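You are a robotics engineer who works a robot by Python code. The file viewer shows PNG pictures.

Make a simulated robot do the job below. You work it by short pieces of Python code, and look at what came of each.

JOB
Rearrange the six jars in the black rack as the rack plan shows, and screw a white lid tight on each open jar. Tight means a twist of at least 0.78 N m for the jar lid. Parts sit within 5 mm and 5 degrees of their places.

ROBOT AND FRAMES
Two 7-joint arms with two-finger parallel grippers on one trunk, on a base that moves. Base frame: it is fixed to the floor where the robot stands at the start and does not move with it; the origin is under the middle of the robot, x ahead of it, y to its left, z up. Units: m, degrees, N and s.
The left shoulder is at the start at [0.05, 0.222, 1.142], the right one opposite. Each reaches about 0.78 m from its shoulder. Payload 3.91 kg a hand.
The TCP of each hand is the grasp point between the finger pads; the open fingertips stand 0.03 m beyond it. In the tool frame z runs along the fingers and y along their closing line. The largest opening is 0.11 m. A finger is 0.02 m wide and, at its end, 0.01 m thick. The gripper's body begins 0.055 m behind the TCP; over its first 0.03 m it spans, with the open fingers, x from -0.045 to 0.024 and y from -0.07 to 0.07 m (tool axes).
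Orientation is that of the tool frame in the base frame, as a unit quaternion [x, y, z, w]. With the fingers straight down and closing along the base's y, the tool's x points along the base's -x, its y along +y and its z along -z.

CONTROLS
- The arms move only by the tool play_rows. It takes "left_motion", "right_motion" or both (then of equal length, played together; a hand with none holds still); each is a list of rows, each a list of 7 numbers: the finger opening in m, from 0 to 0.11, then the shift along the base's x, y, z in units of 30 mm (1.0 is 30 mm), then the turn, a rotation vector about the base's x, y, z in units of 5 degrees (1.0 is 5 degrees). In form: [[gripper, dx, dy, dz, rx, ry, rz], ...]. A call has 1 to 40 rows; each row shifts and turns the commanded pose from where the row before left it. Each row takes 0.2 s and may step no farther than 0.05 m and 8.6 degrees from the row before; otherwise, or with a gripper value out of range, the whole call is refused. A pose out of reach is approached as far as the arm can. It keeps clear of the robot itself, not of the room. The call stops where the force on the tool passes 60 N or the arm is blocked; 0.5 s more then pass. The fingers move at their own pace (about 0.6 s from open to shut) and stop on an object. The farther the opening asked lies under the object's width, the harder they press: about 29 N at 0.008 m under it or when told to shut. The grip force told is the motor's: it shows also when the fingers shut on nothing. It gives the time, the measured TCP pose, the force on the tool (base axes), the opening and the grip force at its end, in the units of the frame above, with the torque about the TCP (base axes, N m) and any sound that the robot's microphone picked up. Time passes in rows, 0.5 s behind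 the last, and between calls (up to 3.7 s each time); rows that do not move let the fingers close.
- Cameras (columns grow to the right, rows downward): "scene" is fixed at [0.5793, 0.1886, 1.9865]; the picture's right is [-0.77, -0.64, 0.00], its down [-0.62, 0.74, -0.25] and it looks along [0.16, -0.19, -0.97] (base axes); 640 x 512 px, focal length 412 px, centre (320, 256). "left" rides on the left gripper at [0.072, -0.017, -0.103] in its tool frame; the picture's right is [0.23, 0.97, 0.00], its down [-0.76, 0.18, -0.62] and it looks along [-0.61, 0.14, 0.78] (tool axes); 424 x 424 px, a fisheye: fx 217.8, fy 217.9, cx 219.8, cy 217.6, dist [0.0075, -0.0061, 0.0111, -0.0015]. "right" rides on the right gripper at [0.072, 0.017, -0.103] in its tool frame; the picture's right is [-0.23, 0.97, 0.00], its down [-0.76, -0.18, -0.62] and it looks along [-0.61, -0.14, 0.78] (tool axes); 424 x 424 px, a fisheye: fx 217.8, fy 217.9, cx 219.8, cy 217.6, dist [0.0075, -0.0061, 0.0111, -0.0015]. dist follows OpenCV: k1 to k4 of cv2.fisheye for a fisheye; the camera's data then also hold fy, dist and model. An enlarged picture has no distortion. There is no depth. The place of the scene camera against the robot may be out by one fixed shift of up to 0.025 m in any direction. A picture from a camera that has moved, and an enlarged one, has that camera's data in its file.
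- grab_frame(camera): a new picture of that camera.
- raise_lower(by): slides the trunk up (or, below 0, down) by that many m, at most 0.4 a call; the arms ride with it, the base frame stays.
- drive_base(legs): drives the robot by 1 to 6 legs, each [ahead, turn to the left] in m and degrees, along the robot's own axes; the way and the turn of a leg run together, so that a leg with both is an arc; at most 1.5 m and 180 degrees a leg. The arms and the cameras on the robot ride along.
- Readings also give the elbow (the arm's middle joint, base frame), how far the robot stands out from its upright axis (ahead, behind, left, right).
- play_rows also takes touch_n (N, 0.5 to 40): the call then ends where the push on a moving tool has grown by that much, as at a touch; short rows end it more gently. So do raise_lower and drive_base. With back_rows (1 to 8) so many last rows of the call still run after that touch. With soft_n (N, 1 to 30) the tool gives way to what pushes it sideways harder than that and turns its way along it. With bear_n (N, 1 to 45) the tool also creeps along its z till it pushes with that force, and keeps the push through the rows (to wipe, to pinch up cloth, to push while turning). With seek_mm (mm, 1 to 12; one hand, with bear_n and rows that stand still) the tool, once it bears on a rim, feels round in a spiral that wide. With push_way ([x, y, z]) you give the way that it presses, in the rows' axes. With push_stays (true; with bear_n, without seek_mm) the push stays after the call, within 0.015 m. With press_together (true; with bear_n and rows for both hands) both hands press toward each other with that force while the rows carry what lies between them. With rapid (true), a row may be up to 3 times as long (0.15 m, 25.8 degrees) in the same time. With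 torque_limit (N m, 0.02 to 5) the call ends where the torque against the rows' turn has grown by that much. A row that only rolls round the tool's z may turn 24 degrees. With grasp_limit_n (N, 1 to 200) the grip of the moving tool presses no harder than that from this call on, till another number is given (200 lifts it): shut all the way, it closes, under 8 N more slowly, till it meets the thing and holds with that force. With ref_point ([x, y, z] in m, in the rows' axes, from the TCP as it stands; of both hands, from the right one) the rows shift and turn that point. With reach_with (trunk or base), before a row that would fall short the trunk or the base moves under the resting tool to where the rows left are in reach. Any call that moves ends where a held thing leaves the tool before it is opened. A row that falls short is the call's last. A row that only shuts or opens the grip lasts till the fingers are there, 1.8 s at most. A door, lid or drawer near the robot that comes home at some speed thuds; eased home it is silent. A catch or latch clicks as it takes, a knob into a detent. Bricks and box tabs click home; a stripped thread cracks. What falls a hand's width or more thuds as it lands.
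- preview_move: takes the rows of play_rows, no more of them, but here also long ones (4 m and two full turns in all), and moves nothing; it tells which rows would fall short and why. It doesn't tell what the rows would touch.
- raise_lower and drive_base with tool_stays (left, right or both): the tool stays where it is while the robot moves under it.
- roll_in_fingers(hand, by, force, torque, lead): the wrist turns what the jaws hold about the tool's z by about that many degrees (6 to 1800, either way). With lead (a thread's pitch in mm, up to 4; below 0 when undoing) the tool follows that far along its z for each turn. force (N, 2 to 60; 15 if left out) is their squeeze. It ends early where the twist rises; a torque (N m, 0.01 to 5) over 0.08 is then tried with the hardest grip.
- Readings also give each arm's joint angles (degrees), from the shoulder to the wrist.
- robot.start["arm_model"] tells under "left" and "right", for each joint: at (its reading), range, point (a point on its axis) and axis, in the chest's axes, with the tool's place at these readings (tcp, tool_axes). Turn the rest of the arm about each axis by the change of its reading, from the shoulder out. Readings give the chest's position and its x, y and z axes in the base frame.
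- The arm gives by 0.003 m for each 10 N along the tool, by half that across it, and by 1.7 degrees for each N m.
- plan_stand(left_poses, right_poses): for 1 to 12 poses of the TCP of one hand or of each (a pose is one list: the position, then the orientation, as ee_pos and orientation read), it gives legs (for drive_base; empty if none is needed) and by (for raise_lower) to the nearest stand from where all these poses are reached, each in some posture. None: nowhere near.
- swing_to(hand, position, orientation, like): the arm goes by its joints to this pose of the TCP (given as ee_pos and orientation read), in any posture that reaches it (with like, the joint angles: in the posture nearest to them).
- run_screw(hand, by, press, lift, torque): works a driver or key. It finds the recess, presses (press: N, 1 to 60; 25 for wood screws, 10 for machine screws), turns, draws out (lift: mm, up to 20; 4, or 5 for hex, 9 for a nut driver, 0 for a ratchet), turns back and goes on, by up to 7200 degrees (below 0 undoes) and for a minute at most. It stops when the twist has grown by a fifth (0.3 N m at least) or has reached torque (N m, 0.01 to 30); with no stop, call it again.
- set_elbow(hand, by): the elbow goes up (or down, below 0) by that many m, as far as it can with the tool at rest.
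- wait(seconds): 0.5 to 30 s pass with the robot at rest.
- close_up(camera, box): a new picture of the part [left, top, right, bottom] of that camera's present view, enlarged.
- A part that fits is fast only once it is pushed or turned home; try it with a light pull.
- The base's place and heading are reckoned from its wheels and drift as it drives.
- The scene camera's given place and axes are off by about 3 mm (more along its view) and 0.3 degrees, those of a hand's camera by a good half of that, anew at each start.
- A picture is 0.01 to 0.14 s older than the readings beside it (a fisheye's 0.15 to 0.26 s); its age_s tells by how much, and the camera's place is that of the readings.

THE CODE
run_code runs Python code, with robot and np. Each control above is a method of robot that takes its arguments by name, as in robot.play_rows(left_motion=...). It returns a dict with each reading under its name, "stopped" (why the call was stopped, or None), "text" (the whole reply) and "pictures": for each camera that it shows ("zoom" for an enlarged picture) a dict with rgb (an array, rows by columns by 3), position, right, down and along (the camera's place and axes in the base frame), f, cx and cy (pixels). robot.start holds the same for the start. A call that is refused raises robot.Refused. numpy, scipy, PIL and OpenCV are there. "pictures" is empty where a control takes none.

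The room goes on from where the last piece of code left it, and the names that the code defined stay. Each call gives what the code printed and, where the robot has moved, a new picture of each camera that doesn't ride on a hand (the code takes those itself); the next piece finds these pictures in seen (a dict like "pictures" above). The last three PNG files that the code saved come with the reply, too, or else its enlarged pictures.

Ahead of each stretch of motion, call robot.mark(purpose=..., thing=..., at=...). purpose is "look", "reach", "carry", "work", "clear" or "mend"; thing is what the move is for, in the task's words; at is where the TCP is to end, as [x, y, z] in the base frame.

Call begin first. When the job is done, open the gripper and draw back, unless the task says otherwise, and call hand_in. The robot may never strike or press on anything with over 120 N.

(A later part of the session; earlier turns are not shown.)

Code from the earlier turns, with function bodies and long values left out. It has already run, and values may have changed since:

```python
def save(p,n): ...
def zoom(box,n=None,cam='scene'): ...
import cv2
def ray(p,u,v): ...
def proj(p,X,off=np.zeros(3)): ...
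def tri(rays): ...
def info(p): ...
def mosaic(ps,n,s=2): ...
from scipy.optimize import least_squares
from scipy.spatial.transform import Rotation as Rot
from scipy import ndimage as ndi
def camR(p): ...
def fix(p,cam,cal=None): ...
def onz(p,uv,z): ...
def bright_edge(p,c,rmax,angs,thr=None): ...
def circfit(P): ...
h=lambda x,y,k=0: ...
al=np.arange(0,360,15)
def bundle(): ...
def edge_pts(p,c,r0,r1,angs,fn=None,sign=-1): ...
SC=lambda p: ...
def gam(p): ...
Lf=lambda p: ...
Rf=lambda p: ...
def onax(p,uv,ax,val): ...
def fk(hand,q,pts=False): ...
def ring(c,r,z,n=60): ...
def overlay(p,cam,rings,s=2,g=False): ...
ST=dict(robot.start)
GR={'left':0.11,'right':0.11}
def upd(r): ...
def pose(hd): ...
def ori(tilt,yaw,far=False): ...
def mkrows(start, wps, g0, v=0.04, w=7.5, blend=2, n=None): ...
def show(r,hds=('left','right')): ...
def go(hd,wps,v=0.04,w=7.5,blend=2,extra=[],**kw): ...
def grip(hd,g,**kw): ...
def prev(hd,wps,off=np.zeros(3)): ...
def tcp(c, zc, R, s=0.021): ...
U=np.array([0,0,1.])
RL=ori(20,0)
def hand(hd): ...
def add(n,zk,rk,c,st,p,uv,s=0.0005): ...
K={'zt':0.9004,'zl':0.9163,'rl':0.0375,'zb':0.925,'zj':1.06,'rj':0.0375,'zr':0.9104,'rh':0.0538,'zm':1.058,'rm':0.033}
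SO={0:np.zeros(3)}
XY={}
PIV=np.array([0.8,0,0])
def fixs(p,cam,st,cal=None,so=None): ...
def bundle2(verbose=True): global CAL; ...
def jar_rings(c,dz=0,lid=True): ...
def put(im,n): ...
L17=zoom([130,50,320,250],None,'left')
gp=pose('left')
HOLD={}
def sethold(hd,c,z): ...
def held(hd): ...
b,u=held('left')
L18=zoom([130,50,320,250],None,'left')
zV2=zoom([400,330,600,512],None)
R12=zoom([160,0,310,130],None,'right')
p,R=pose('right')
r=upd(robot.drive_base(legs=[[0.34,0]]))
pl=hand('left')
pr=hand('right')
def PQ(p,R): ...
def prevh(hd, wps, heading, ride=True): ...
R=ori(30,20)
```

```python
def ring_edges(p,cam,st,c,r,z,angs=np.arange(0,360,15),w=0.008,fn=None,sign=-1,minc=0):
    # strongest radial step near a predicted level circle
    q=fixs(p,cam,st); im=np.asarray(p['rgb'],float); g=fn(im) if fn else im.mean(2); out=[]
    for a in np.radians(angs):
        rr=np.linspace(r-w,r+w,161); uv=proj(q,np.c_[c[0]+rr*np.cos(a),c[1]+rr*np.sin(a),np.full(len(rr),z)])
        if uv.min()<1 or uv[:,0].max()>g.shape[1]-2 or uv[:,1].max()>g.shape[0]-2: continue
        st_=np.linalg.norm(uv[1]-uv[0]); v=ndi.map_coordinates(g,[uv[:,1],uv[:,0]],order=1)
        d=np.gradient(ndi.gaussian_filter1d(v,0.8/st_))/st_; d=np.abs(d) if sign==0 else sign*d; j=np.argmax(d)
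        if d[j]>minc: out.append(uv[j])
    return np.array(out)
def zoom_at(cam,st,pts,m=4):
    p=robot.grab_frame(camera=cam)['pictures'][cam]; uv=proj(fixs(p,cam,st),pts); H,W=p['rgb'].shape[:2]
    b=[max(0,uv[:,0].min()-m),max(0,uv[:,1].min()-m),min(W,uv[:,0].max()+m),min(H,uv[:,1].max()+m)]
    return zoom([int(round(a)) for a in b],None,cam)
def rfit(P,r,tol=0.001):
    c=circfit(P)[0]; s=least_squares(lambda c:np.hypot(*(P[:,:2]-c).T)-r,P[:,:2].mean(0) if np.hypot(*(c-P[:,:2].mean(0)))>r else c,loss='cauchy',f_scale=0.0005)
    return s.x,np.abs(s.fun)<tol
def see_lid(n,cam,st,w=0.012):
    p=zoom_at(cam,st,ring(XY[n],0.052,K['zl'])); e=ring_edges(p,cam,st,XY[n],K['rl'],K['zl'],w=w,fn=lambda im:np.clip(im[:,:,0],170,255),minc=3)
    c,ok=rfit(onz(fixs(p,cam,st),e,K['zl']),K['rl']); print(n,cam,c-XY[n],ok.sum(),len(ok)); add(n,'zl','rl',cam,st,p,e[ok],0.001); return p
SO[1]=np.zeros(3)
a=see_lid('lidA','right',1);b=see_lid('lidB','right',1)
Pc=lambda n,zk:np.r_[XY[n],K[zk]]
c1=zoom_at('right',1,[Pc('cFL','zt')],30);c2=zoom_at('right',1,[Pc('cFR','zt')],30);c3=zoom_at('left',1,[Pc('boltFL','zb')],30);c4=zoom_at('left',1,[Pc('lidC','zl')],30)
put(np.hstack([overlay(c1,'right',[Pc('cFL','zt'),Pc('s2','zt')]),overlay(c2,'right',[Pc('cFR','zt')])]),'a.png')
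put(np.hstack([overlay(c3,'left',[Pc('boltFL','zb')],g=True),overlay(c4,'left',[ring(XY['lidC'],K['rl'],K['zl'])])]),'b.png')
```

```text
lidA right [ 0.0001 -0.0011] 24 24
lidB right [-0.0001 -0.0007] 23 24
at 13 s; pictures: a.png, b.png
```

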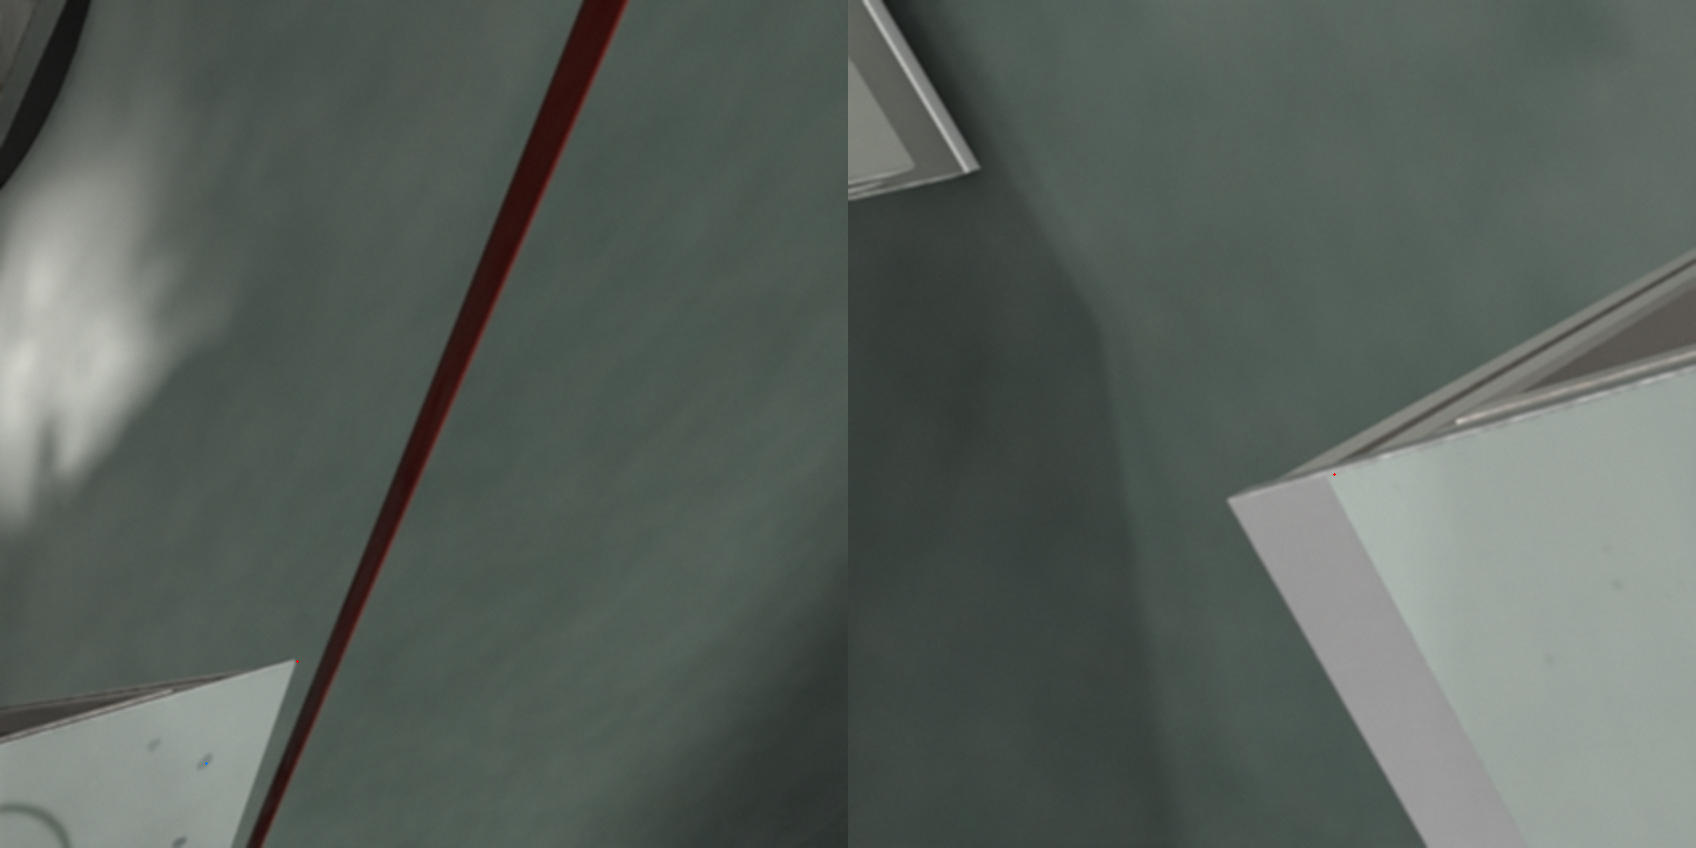

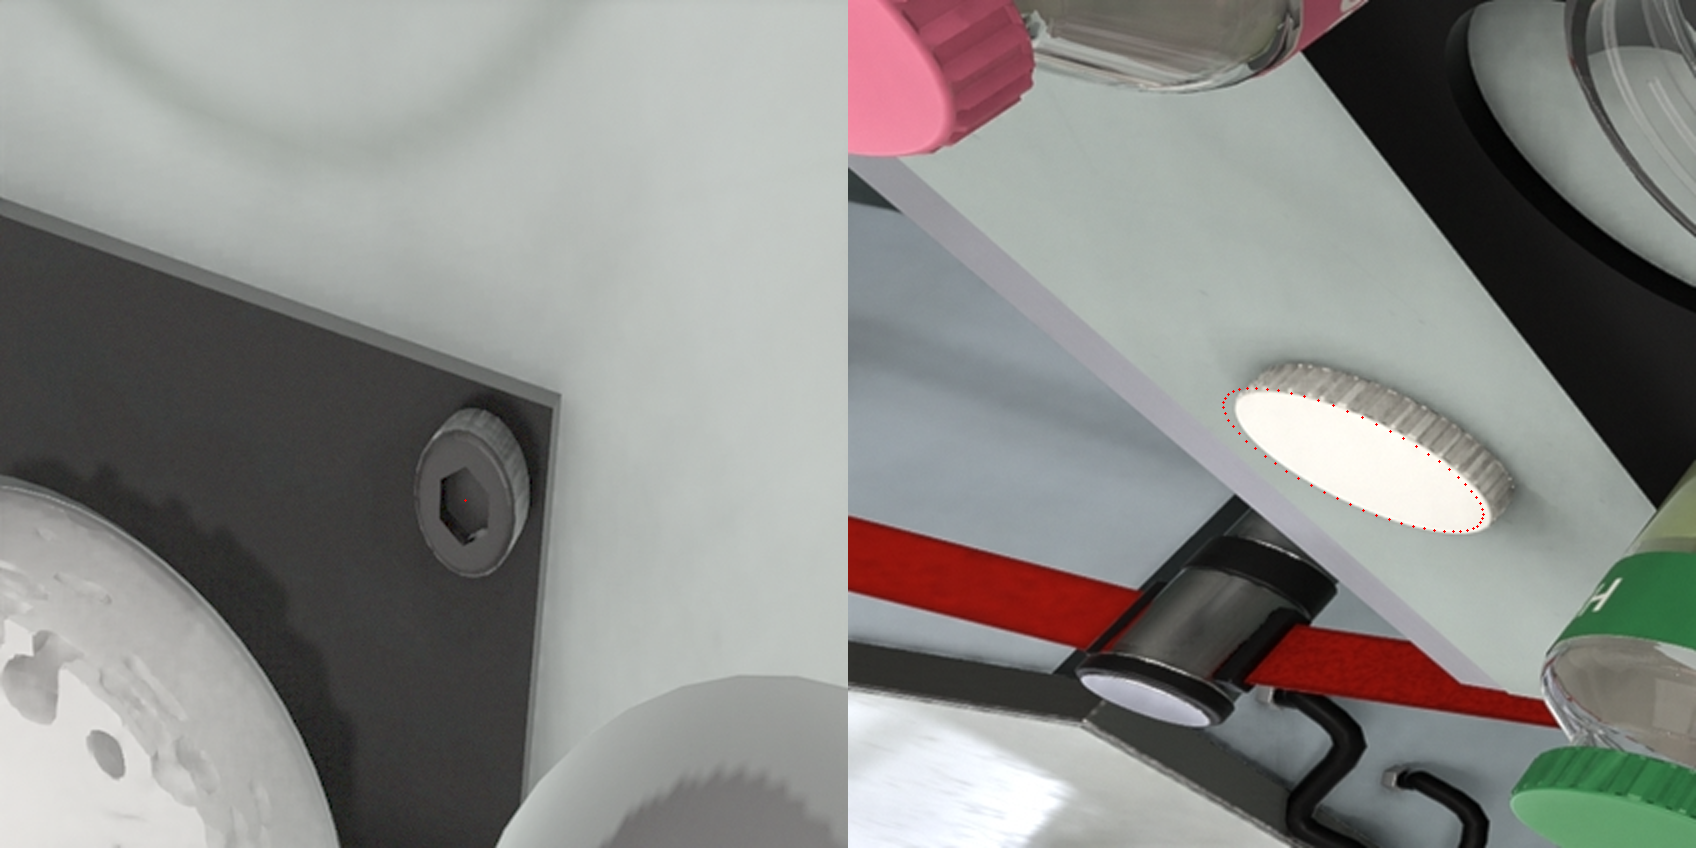

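```python
add('cFL','zt',None,'right',1,c1,h(296,660),0.0008);add('s2','zt',None,'right',1,c1,h(205,761),0.0008);add('cFR','zt',None,'right',1,c2,h(1329,475,1),0.0008);add('boltFL','zb',None,'left',1,c3,h(465,505),0.0008)
add('lidC','zl','rl','left',1,c4,bright_edge(c4,h(1363,462,1),90,al),0.002)
bundle2()
RP=ori(30,10)
prevh('left',[(tcp([0.9,0.1],1.24,ori(20,12)),ori(20,12))]+[(tcp(XY['hBL'],z,ori(20,12)),ori(20,12)) for z in(1.13,1.052)],-48)
for H in (12,18): prevh('right',[(tcp(XY['pink'],1.24,RP),RP),(tcp(XY['hMR'],1.24,RP),RP),(tcp(XY['hMR'],1.1,RP),RP),(tcp(XY['w2'],1.08,RP),RP),(tcp(XY['w2'],1.05,RP),RP)],H)
def W2O(p,st):  # room coordinates -> odometry coordinates of this stand
    s=SO[st]; return Rot.from_euler('z',-s[2]).apply(np.array(p,float)-[s[0],s[1],0]-PIV)+PIV
def O2W(p,st):
    s=SO[st]; return Rot.from_euler('z',s[2]).apply(np.array(p,float)-PIV)+PIV+[s[0],s[1],0]
def ov(p,cam,st,rings,**k): return overlay(p,cam,[W2O(P,st) for P in rings] if cam!='scene' else rings,**k)
def mark(pu,th,at): robot.mark(purpose=pu,thing=th,at=[float(a) for a in at])
zax=lambda R:R.as_matrix()[:,2]
g=W2O(tcp(XY['pink'],K['zj']-0.009,RP),1)
mark('reach','rock salt jar',g)
r=go('right',[(g-0.042*zax(RP),RP,0.10)])
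Rp=zoom([120,50,310,240],None,'right'); put(ov(Rp,'right',1,jar_rings(XY['pink'])),'a.png')
```

```text
cost 53.8 564 bad [('cFL', 'left', 1.4)]
{'scene': array([ 0.0036, -0.0049, -0.0028,  0.0026,  0.0093,  0.0031]), 'left': array([ 0.0007, -0.0013, -0.0005, -0.0008,  0.0021, -0.0014]), 'right': array([-0.0001,  0.0007,  0.0006, -0.0005,  0.0004,  0.0015])}
{'zt': (0.8977, 0.0016), 'zl': (0.9137, 0.0015), 'rl': (0.0376, 0.0001), 'zb': (0.9225, 0.0016), 'zj': (1.0601, 0.0012), 'rj': (0.0376, 0.0001), 'zr': (0.908, 0.0018), 'rh': (0.0541, 0.0002), 'zm': (1.0581, 0.0016), 'rm': (0.033, 0.0002)}
{'boltBL': array([0.9973, 0.1754]), 'boltFL': array([0.6176, 0.1713]), 'boltFR': array([ 0.6196, -0.1196]), 'cFL': array([0.4453, 0.2956]), 'cFR': array([ 0.4518, -0.3383]), 'green': array([ 0.9793, -0.064 ]), 'hBL': array([0.977 , 0.0994]), 'hMR': array([ 0.835 , -0.0658]), 'lava1': array([0.5299, 0.1852]), 'lava2': array([0.5145, 0.2242]), 'lava3': array([0.513 , 0.2322]), 'lidA': array([ 0.5278, -0.0589]), 'lidB': array([0.5269, 0.047 ]), 'lidC': array([ 1.0061, -0.2537]), 'pink': array([ 0.6922, -0.067 ]), 's1': array([0.4682, 0.2276]), 's2': array([0.4846, 0.2615]), 's3': array([0.5287, 0.2612]), 'w1': array([0.69  , 0.0971]), 'w2': array([0.8337, 0.0983]), 'w3': array([ 0.5559, -0.1999])}
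{0: array([0., 0., 0.]), 1: array([-0.0001, -0.    , -0.0028])}
every row is in reach
every row is in reach
every row is in reach
t 16.0 stopped: None chest [0.1497, 0.0014, 1.2221] base [0.1478, -0.0007, 0.3]
right [0.6602, -0.0773, 1.1082] z [ 0.4889  0.0863 -0.8681] y [-0.1768  0.9843 -0.0017] 
  F [0.3, -0.2, -0.8] T [-0.01, 0.0, -0.01] gap 0.0999 0.1 q [98.3, 32.0, -90.2, 104.1, -108.9, 78.9, -115.5] elb [0.4597, -0.3585, 1.2574]
  >> right joints allow a turn about the tool's z of: [310.0, -60.0]
  >> stops so far: 1
at 16 s; pictures: scene, a.png
```

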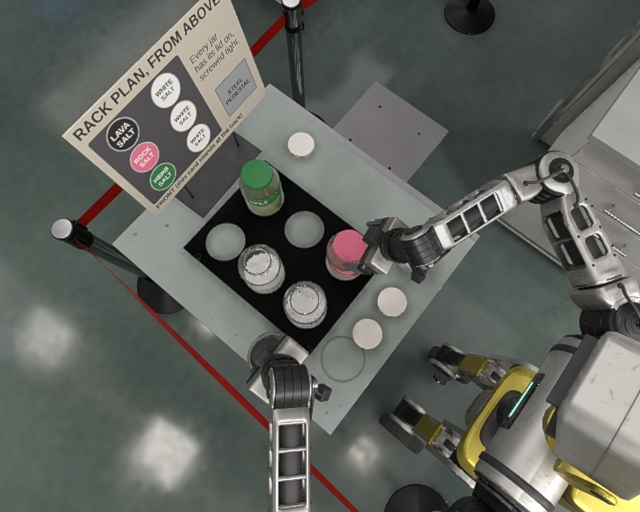

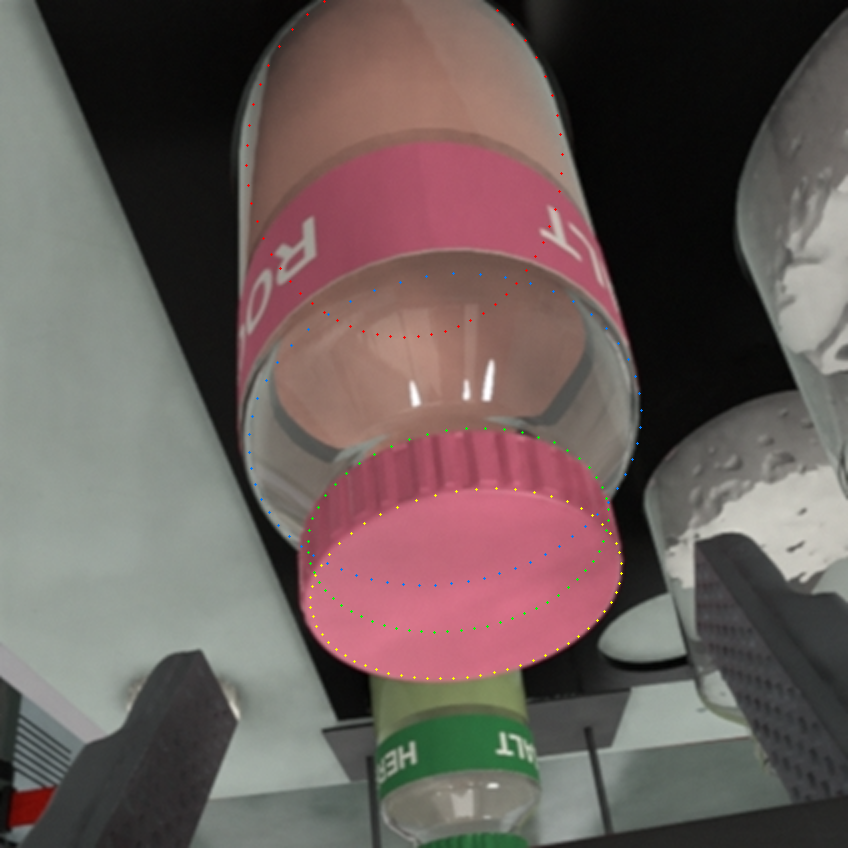

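```python
add('pink','zj','rj','right',1,Rp,[h(*q) for q in [(305,603),(325,555),(390,508),(490,488),(570,501),(615,540),(620,585),(580,640),(510,673),(440,680),(370,668),(320,640)]],0.0008)
g=W2O(tcp(XY['pink']+[0,-0.0006],K['zj']-0.0085,RP),1)
r=go('right',[(g,RP,0.10)],v=0.02)
r=grip('right',0.0)
sethold('right',W2O(np.r_[XY['pink'],0],1),K['zt'])
def go2(wl,wr,v=0.04,w=7.5,blend=2,**kw):
    n=max(len(mkrows(pose('left'),wl,GR['left'],v,w,blend)),len(mkrows(pose('right'),wr,GR['right'],v,w,blend)))
    a=mkrows(pose('left'),wl,GR['left'],v,w,blend,n);b=mkrows(pose('right'),wr,GR['right'],v,w,blend,n)
    for i in range(0,n,40):
        r=upd(robot.play_rows(left_motion=a[i:i+40],right_motion=b[i:i+40],**kw)); GR['left']=a[i:i+40][-1][0];GR['right']=b[i:i+40][-1][0]
        if r['stopped']: break
    show(r); return r
RL2=ori(20,12)
for H in(0,-16,-32,-48): prevh('left',[(tcp([0.78,0.237],1.125,RL2),RL2)],H)
if 0.072<ST['right_finger_gap']<0.078:
    p,R=pose('right'); mark('carry','rock salt jar',p+0.2*U)
    r=go2([(tcp([0.78,0.237],1.125,RL2),RL2)],[(p+0.2*U,RP)],v=0.03,blend=3)
Rp2=zoom([120,30,310,260],None,'right'); b,u=held('right'); put(overlay(Rp2,'right',jar_rings(b,b[2]-K['zt'])),'a.png')
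```

```text
t 17.5 stopped: None chest [0.1498, 0.0014, 1.2221] base [0.1478, -0.0007, 0.3]
right [0.6816, -0.0659, 1.0672] z [ 0.4926  0.0881 -0.8658] y [-0.1754  0.9845  0.0004] 
  F [-0.3, -0.2, 0.6] T [0.02, -0.04, 0.02] gap 0.0999 0.0 q [93.8, 28.9, -92.8, 98.9, -113.7, 74.1, -115.8] elb [0.4688, -0.3464, 1.2383]
  >> right joints allow a turn about the tool's z of: [320.0, -60.0]
  >> stops so far: 1
t 18.4 stopped: None chest [0.1497, 0.0013, 1.2221] base [0.1478, -0.0007, 0.3]
right [0.6821, -0.0664, 1.0676] z [ 0.4924  0.0901 -0.8657] y [-0.176   0.9844  0.0023] 
  F [-3.0, -0.4, -0.2] T [0.01, -0.05, 0.0] gap 0.0746 29.1 q [93.9, 28.9, -92.8, 98.7, -113.5, 74.1, -116.0] elb [0.4688, -0.3464, 1.2383]
  >> left_mean force: [-0.06, 0.06, -9.46]
  >> right_mean force: [-1.05, -0.55, -0.02]
  >> right joints allow a turn about the tool's z of: [320.0, -60.0]
  >> stops so far: 1
every row is in reach
every row is in reach
every row is in reach
every row is in reach
t 21.6 stopped: None chest [0.1515, -0.0003, 1.221] base [0.1478, -0.0007, 0.3]
left [0.7724, 0.2349, 1.1437] z [ 0.3343  0.0618 -0.9405] y [-0.2008  0.9796 -0.007 ] 
  F [0.8, -0.1, -9.9] T [0.02, 0.06, 0.0] gap 0.0753 29.0 q [104.7, 30.9, -96.5, 63.8, -93.0, 81.9, -135.5] elb [0.4543, 0.36, 1.2871]
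right [0.6831, -0.0651, 1.2678] z [ 0.4953  0.0805 -0.865 ] y [-0.1663  0.9861 -0.0035] 
  F [-0.7, -0.3, -9.8] T [-0.03, 0.09, 0.0] gap 0.0746 29.2 q [112.3, 23.3, -80.9, 84.1, -95.3, 91.4, -128.1] elb [0.4612, -0.3172, 1.3324]
  >> left joints allow a turn about the tool's z of: [30.0, -310.0]
  >> right joints allow a turn about the tool's z of: [310.0, -40.0]
  >> stops so far: 1
at 22 s; pictures: scene, a.png
```

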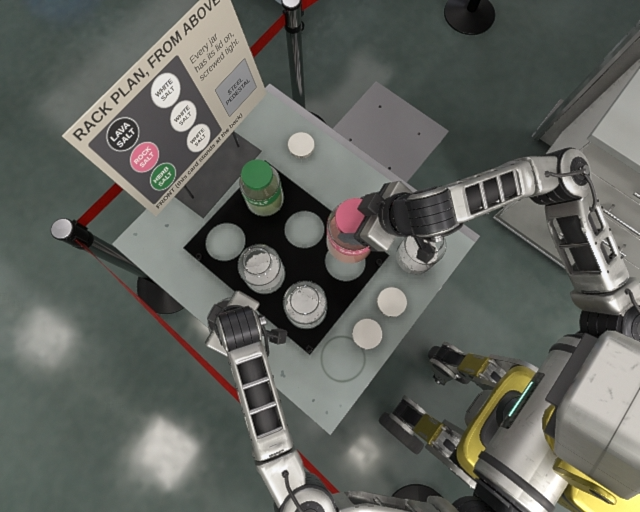

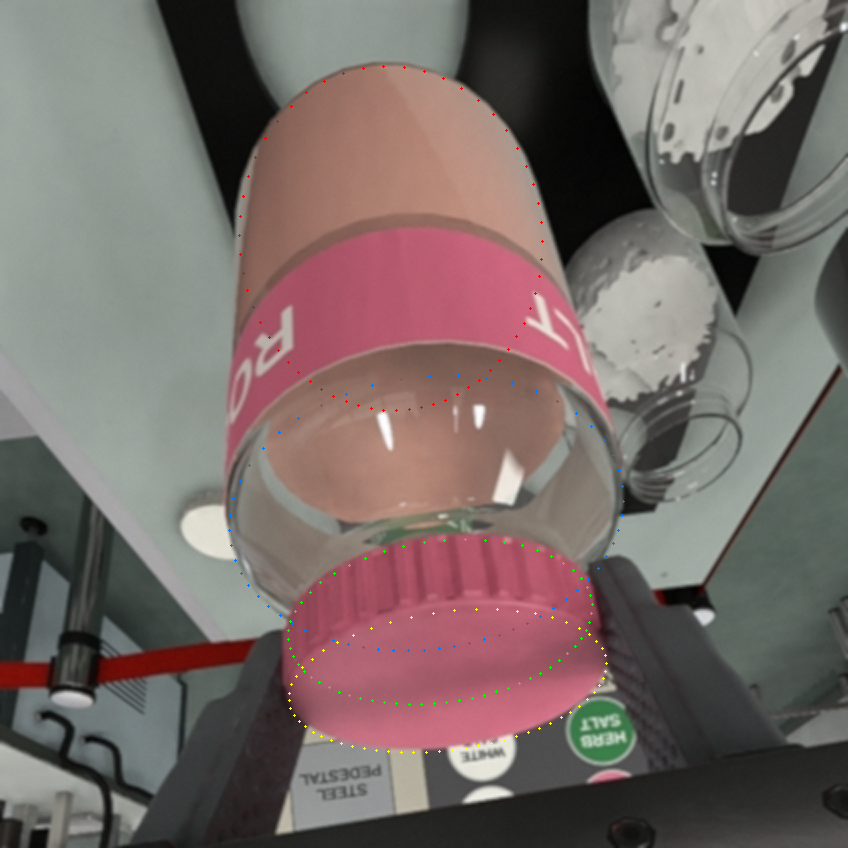

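```python
mark('carry','lava salt jar',tcp(XY['hBL'],1.051,RL2))
r=upd(robot.drive_base(legs=[[0,-48]],tool_stays='left')); show(r)
pl=hand('left');pr=hand('right');mosaic([pl,pr],'a.png')
```

```text
t 29.3 stopped: None chest [0.1509, -0.0006, 1.2232] base [0.1492, 0.0003, -48.4]
left [0.7749, 0.2302, 1.1436] z [ 0.3335  0.0693 -0.9402] y [-0.2002  0.9798  0.0012] 
  F [0.2, -0.2, -10.4] T [-0.04, 0.07, 0.03] gap 0.0753 29.2 q [121.4, 112.0, -89.7, 104.8, -110.7, 107.9, -135.6] elb [0.5061, 0.3589, 1.174]
right [0.4533, -0.4412, 1.2678] z [ 0.3903 -0.3156 -0.8649] y [ 0.6271  0.7789 -0.0012] 
  F [-0.2, -0.8, -9.7] T [0.06, 0.11, 0.0] gap 0.0746 29.1 q [112.0, 23.5, -80.7, 84.5, -95.4, 91.3, -127.9] elb [0.1175, -0.4451, 1.331]
  >> stops so far: 1
at 29 s; pictures: scene, a.png
```

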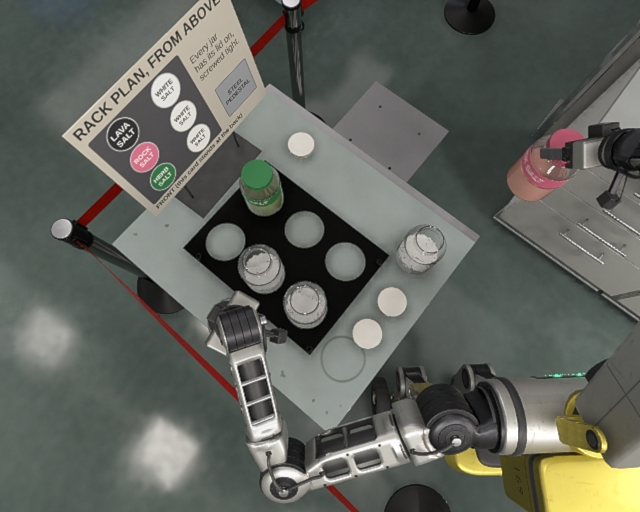

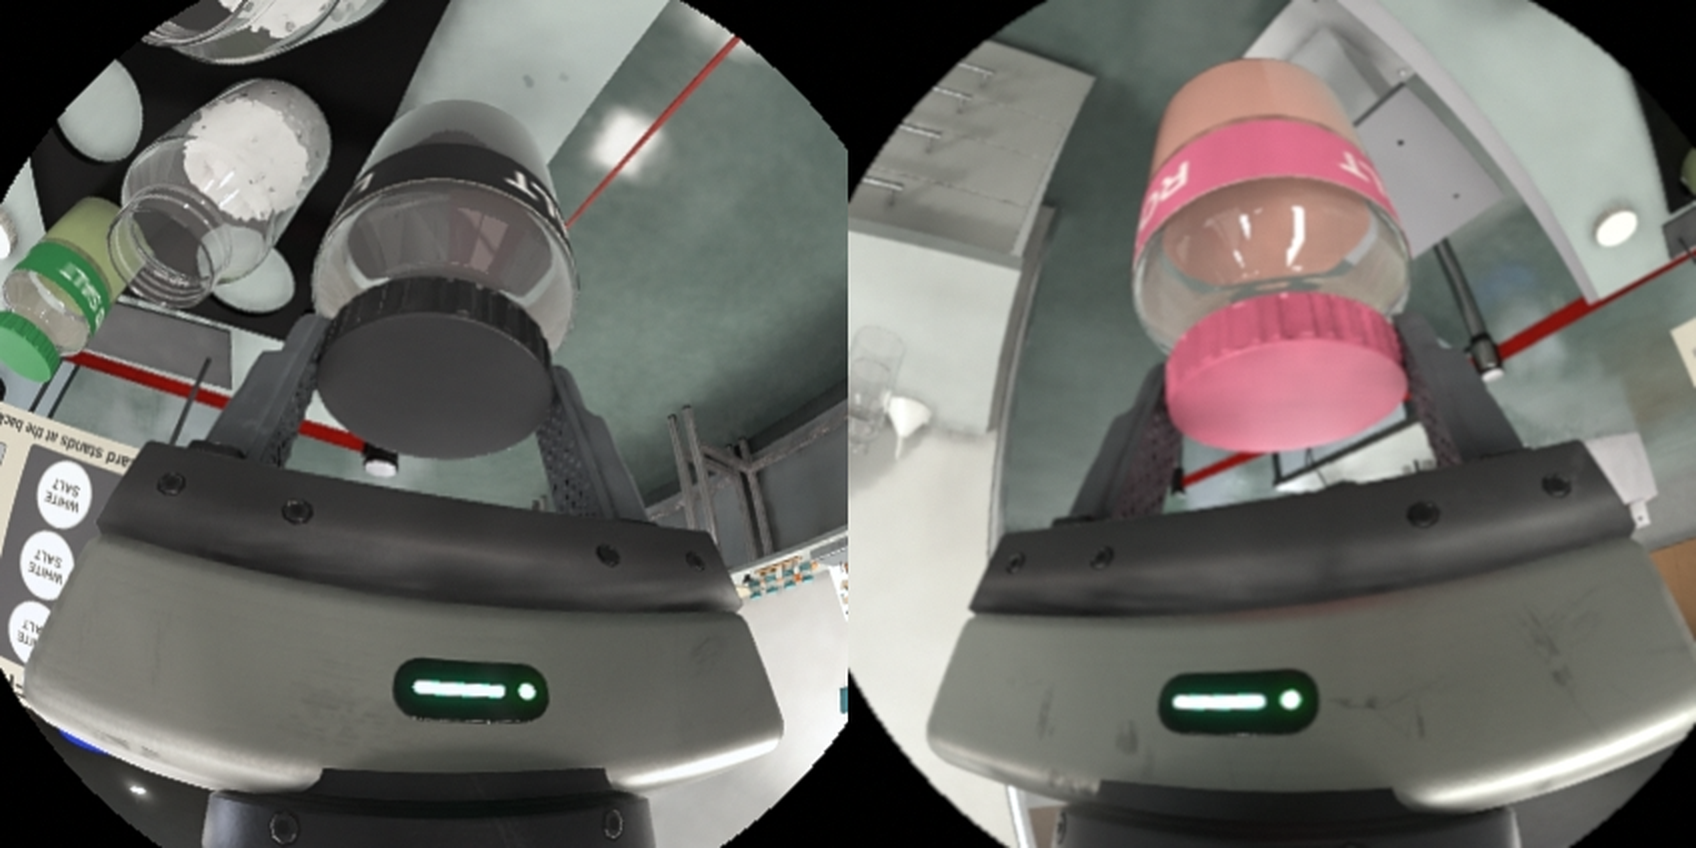

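```python
def see_hole(n,cam,st,w=0.012,keep=None,sg=0.001,store=True):
    p=zoom_at(cam,st,ring(XY[n],0.066,K['zr'])); q=fixs(p,cam,st); d=q['position'][:2]-XY[n]; a0=np.degrees(np.arctan2(d[1],d[0]))
    fn=lambda im:np.clip(im.mean(2),0,110)
    E=[ring_edges(p,cam,st,XY[n],K['rh'],K[zk],angs=a0+o+np.arange(-70,71,10),w=w,fn=fn,minc=6) for zk,o in(('zr',0),('zt',180))]
    E=[e.reshape(-1,2) for e in E]
    if keep: E=[e[[bool(keep(u)) for u in e]] if len(e) else e for e in E]
    P=np.vstack([onz(q,e,K[zk]) for e,zk in zip(E,('zr','zt')) if len(e)])
    c,ok=rfit(P,K['rh']); print(n,cam,c-XY[n],ok.sum(),len(ok))
    oks=np.split(ok,[len(E[0])])
    if store:
        for e,o,zk in zip(E,oks,('zr','zt')):
            if o.sum(): add(n,zk,'rh',cam,st,p,e[o],sg)
    im=ov(p,cam,st,[ring(XY[n],K['rh'],K['zr'])])
    for u,o in zip(np.vstack(E),ok): cv2.circle(im,(int(2*u[0]+.5),int(2*u[1]+.5)),3,(0,255,0) if o else (255,0,255),1)
    return im,c
SO[2]=SO[1].copy(); XY['hFR']=XY['pink'].copy()
im,c=see_hole('hFR','scene',0,sg=0.0007);put(im,'a.png')
a,_=see_hole('hMR','left',2,w=0.02);b,_=see_hole('hBL','left',2,w=0.02);put(np.hstack([a,b]),'b.png')
bundle2()
Lw=zoom_at('left',2,np.vstack(jar_rings(XY['w2'],lid=False)));put(ov(Lw,'left',2,jar_rings(XY['w2'],lid=False)),'c.png')
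```

```text
hFR scene [-0.0011 -0.0003] 30 30
hMR left [-0.0023 -0.0052] 30 30
hBL left [-0.0003 -0.0068] 17 30
cost 60.7 656 bad []
{'scene': array([ 0.0027, -0.006 , -0.0029,  0.002 ,  0.0083,  0.0033]), 'left': array([ 0.0007, -0.0013, -0.0009, -0.0006,  0.0024, -0.0014]), 'right': array([-0.0002,  0.0002,  0.0006, -0.001 ,  0.0011,  0.0019])}
{'zt': (0.8981, 0.0012), 'zl': (0.9141, 0.0012), 'rl': (0.0376, 0.0001), 'zb': (0.9229, 0.0014), 'zj': (1.0605, 0.0009), 'rj': (0.0376, 0.0001), 'zr': (0.9085, 0.0014), 'rh': (0.0541, 0.0001), 'zm': (1.0585, 0.0014), 'rm': (0.033, 0.0002)}
{'boltBL': array([0.9966, 0.1755]), 'boltFL': array([0.617 , 0.1713]), 'boltFR': array([ 0.619 , -0.1194]), 'cFL': array([0.4448, 0.2955]), 'cFR': array([ 0.4515, -0.3378]), 'green': array([ 0.9784, -0.0639]), 'hBL': array([0.9762, 0.0995]), 'hFR': array([ 0.6905, -0.067 ]), 'hMR': array([ 0.8343, -0.0656]), 'lava1': array([0.5292, 0.185 ]), 'lava2': array([0.514, 0.224]), 'lava3': array([0.5124, 0.2321]), 'lidA': array([ 0.5273, -0.0587]), 'lidB': array([0.5264, 0.0471]), 'lidC': array([ 1.0053, -0.2533]), 'pink': array([ 0.6915, -0.0669]), 's1': array([0.4678, 0.2275]), 's2': array([0.4841, 0.2615]), 's3': array([0.5281, 0.2612]), 'w1': array([0.6893, 0.0971]), 'w2': array([0.833 , 0.0982]), 'w3': array([ 0.5554, -0.1997])}
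{0: array([0., 0., 0.]), 1: array([-0.0003, -0.    , -0.0027]), 2: array([0.0012, 0.0049, 0.0081])}
at 29 s; pictures: a.png, b.png, c.png
```

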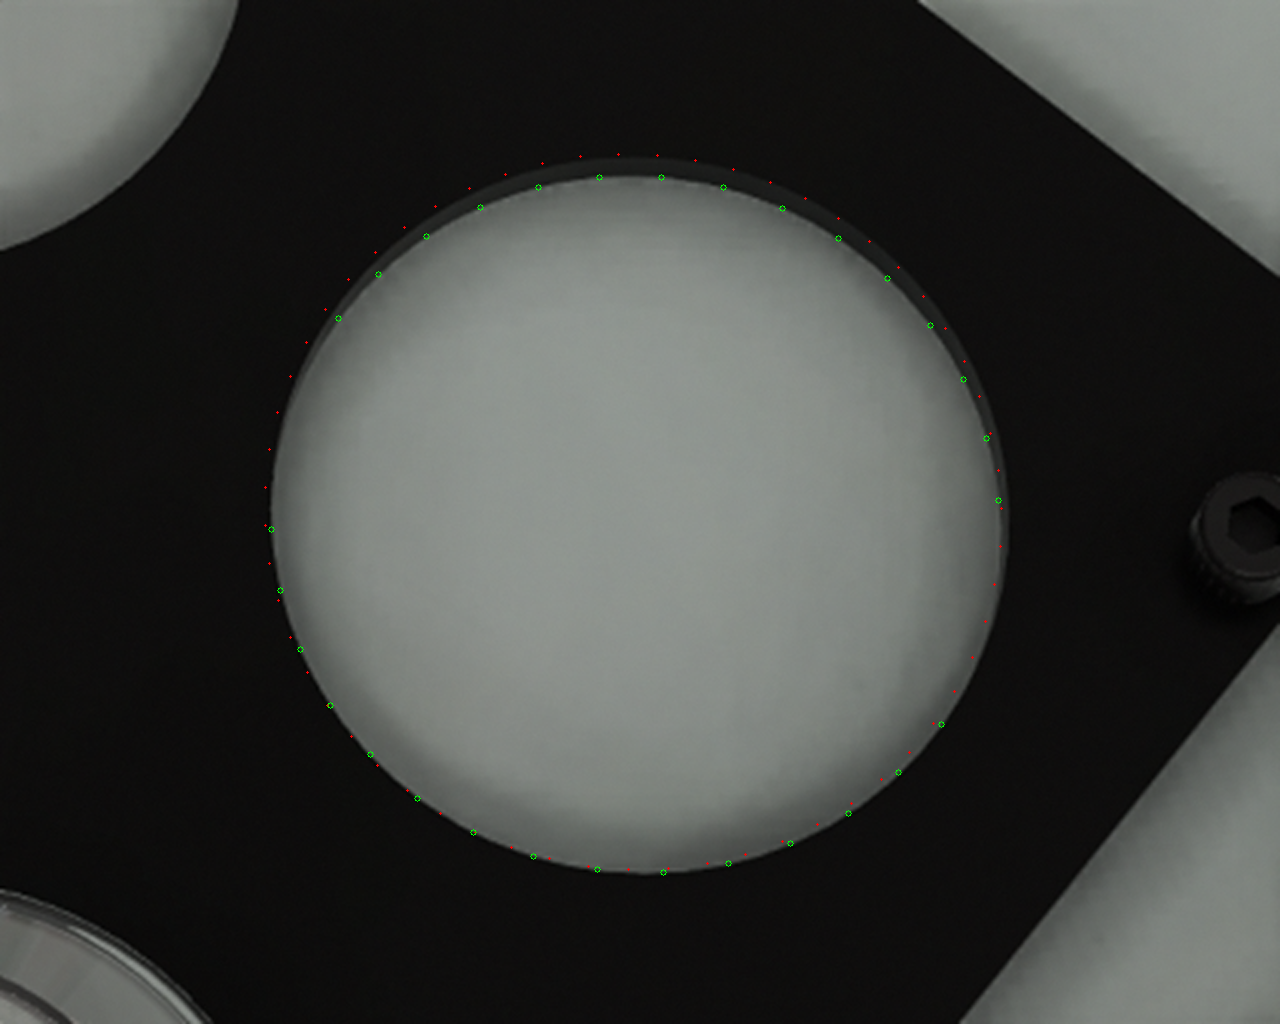

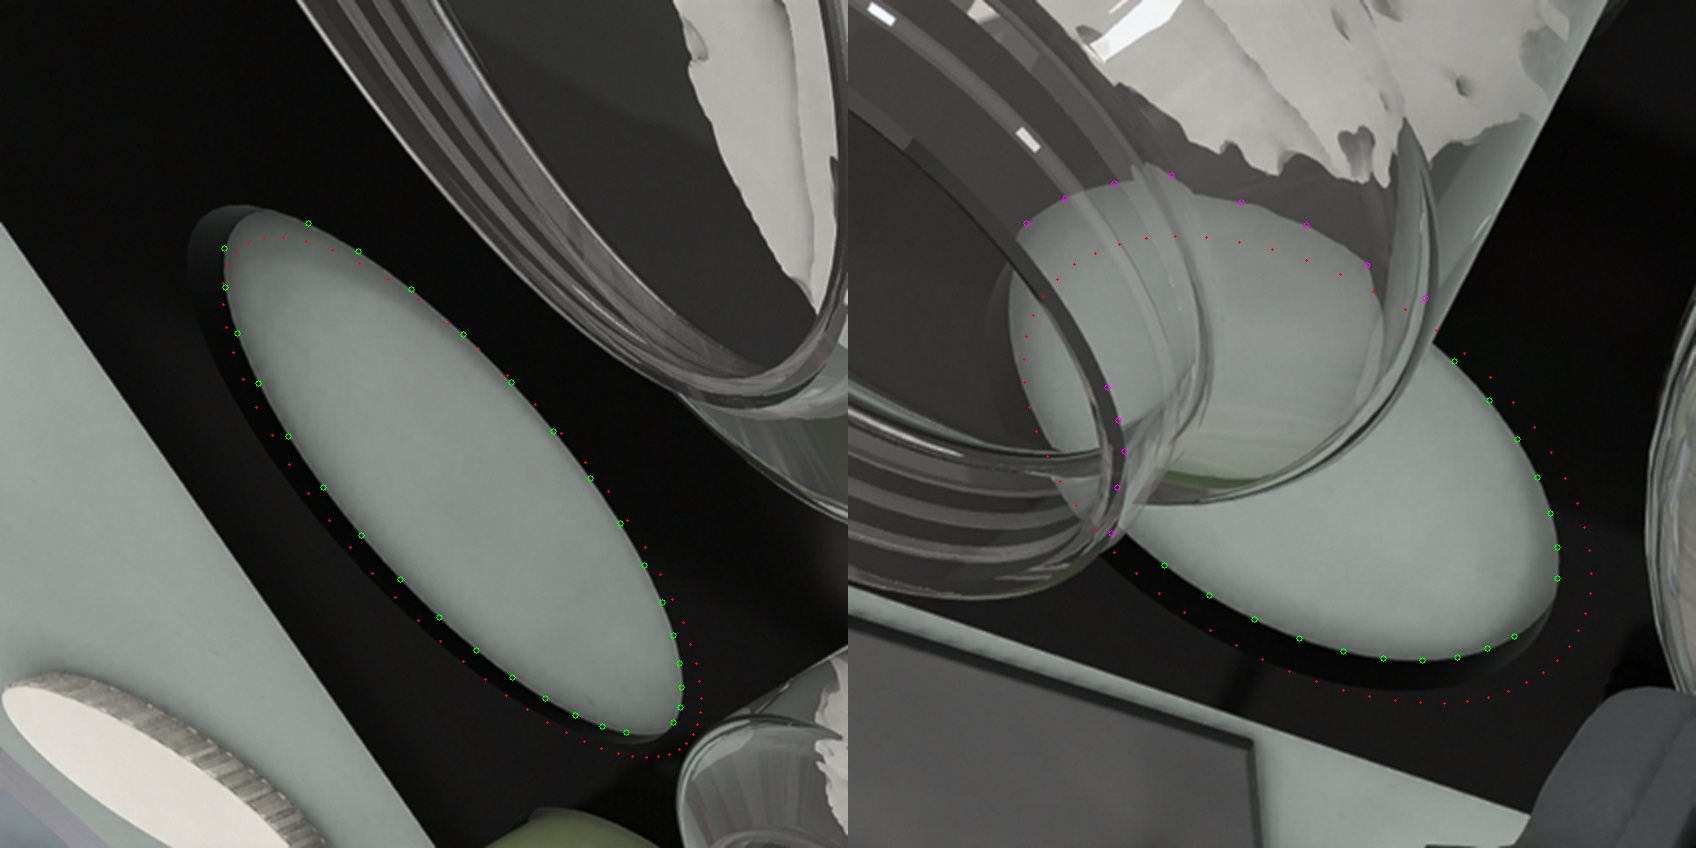

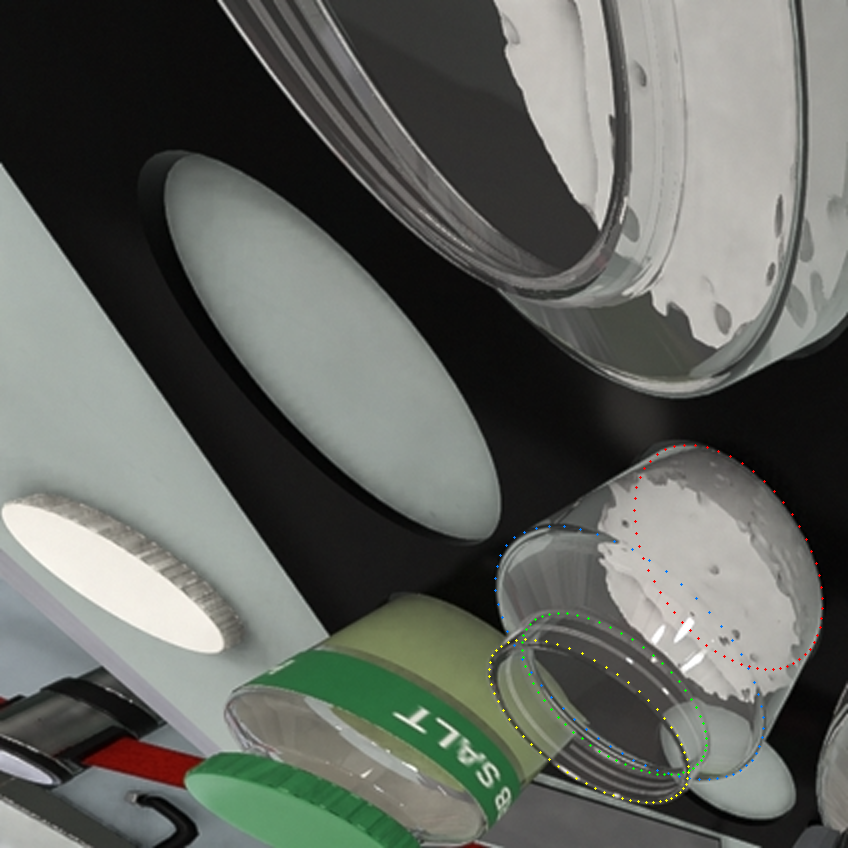

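```python
def level(hd,R):
    u=R.apply(HOLD[hd][1]); return Rot.from_rotvec(np.cross(u,U))*R
def jt(hd,st,c,z,R):  # tool pose that puts the held thing's base centre at (c,z), level
    R=level(hd,R); return (W2O([c[0],c[1],z],st)-R.apply(HOLD[hd][0]),R)
W=[jt('left',2,(0.89,0.228),0.962,RL2),jt('left',2,(0.945,0.195),0.953,RL2),jt('left',2,(0.972,0.14),0.944,RL2),jt('left',2,XY['hBL'],0.936,RL2),jt('left',2,XY['hBL'],0.917,RL2)]
prev('left',W)
mark('carry','lava salt jar',jt('left',2,XY['hBL'],K['zt'],RL2)[0])
r=go('left',W,v=0.03,blend=3)
def place_view(hd,st,n,name='a.png'):
    b,u=held(hd); b=O2W(b,st); print('base',b,'up',u,'off',b[:2]-XY[n])
    p=zoom_at(hd,st,ring(XY[n],0.07,K['zr'])); s=zoom_at('scene',0,ring(XY[n],0.085,K['zr']))
    rs=[ring(b,0.051,b[2]+0.001),ring(XY[n],K['rh'],K['zr'])]
    A=ov(p,hd,st,rs,g=True);B=ov(s,'scene',0,rs,g=True)[88:936,216:1064]; put(np.hstack([A,B]),name); return p,s
p,s=place_view('left',2,'hBL')
```

```text
every row is in reach
t 32.4 stopped: None chest [0.1511, -0.0008, 1.2233] base [0.1492, 0.0003, -48.4]
left [0.967, 0.0921, 1.0904] z [ 0.3353  0.0709 -0.9395] y [-0.208   0.9781 -0.0004] 
  F [0.3, 0.7, -10.1] T [-0.03, 0.02, -0.04] gap 0.0753 28.8 q [100.9, 66.9, -97.6, 45.3, -101.2, 78.8, -140.9] elb [0.637, 0.1908, 1.2463]
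  >> left joints allow a turn about the tool's z of: [30.0, -310.0]
  >> stops so far: 1
base [0.9742 0.0998 0.9167] up [ 0.0005 -0.0026  1.    ] off [-0.002   0.0003]
at 32 s; pictures: scene, a.png
```

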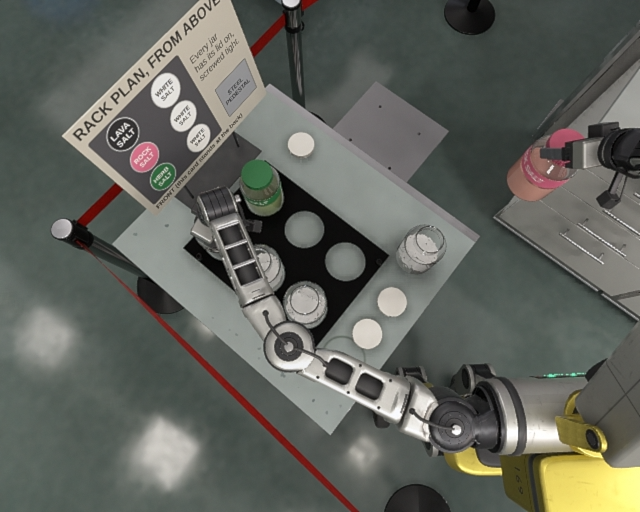

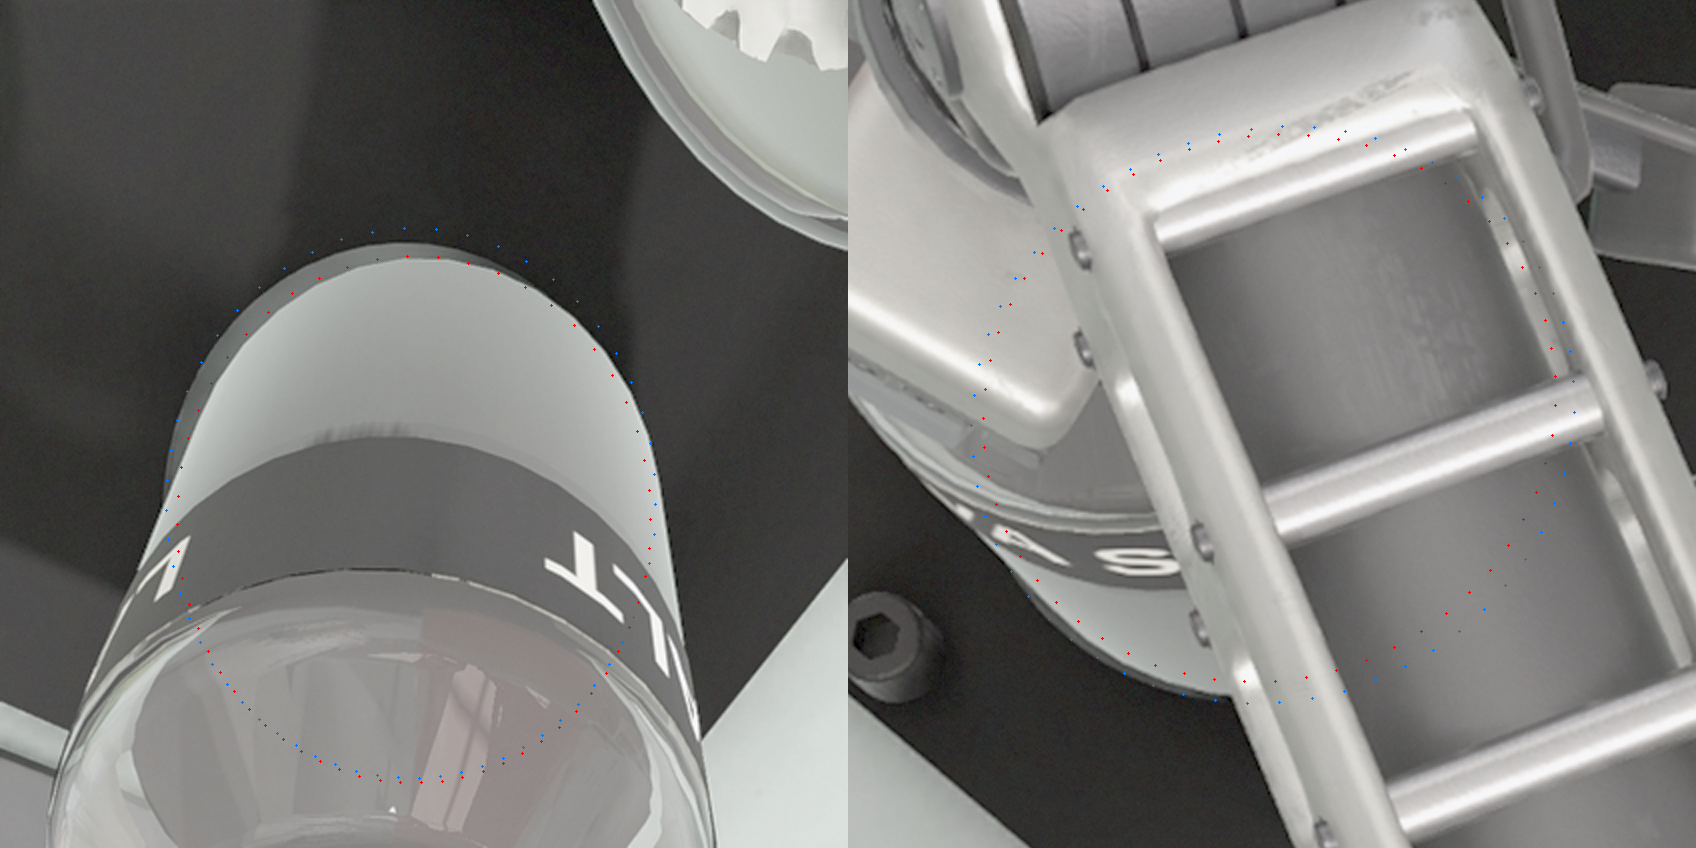

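```python
def rel(p,hd,st,hole_uv,jar_uv,rj=0.0515):
    q=fixs(p,hd,st); b=O2W(held(hd)[0],st)
    Ph=onz(q,[h(*u) for u in hole_uv],K['zr']); Pj=onz(q,[h(*u) for u in jar_uv],b[2]+0.002)
    ch=rfit(Ph,K['rh'])[0]; cj=rfit(Pj,rj)[0]; print('hole',ch,circfit(Ph),'jar',cj,circfit(Pj),'model',b,'move',ch-cj); return ch-cj
d=rel(p,'left',2,[(165,490),(178,410),(215,335),(280,277),(350,248),(410,243),(470,252),(520,277)],[(200,420),(240,337),(300,290),(370,262),(420,257),(480,266),(560,310),(620,380),(650,445)])
```

```text
hole [0.9786 0.0988] (array([0.9772, 0.0974]), np.float64(0.05245474971595233), np.float64(0.00023295072295511678)) jar [0.9741 0.1008] (array([0.9742, 0.1008]), np.float64(0.05160830345000895), np.float64(0.00036643585407989895)) model [0.9742 0.0998 0.9167] move [ 0.0045 -0.002 ]
at 32 s; pictures: none, as the robot has not moved
```

```python
def lower(hd,st,d,ztarget,touch=8,over=0.003):
    p,R=pose(hd); b,u=held(hd); dz=ztarget-b[2]
    r=go(hd,[(p+[d[0],d[1],-0.003],R),(p+[d[0],d[1],dz-over],R)],v=0.004,blend=1,touch_n=touch)
    print('base',O2W(held(hd)[0],st),held(hd)[1]); return r
r=lower('left',2,(0.0035,-0.002),0.8975)
p,s=place_view('left',2,'hBL')
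```

```text
t 34.2 stopped: None chest [0.1506, -0.0006, 1.2234] base [0.1492, 0.0003, -48.4]
left [0.9717, 0.0892, 1.0712] z [ 0.3353  0.0709 -0.9395] y [-0.208   0.9781 -0.0004] 
  F [0.7, 0.5, -5.7] T [0.02, 0.1, -0.04] gap 0.0753 29.1 q [97.6, 65.7, -97.5, 43.1, -99.8, 75.8, -141.2] elb [0.6371, 0.1817, 1.2383]
  >> left joints allow a turn about the tool's z of: [30.0, -310.0]
  >> stops so far: 1
base [0.9789 0.0969 0.8975] [ 0.0005 -0.0026  1.    ]
base [0.9789 0.0969 0.8975] up [ 0.0005 -0.0026  1.    ] off [ 0.0027 -0.0026]
at 34 s; pictures: scene, a.png
```

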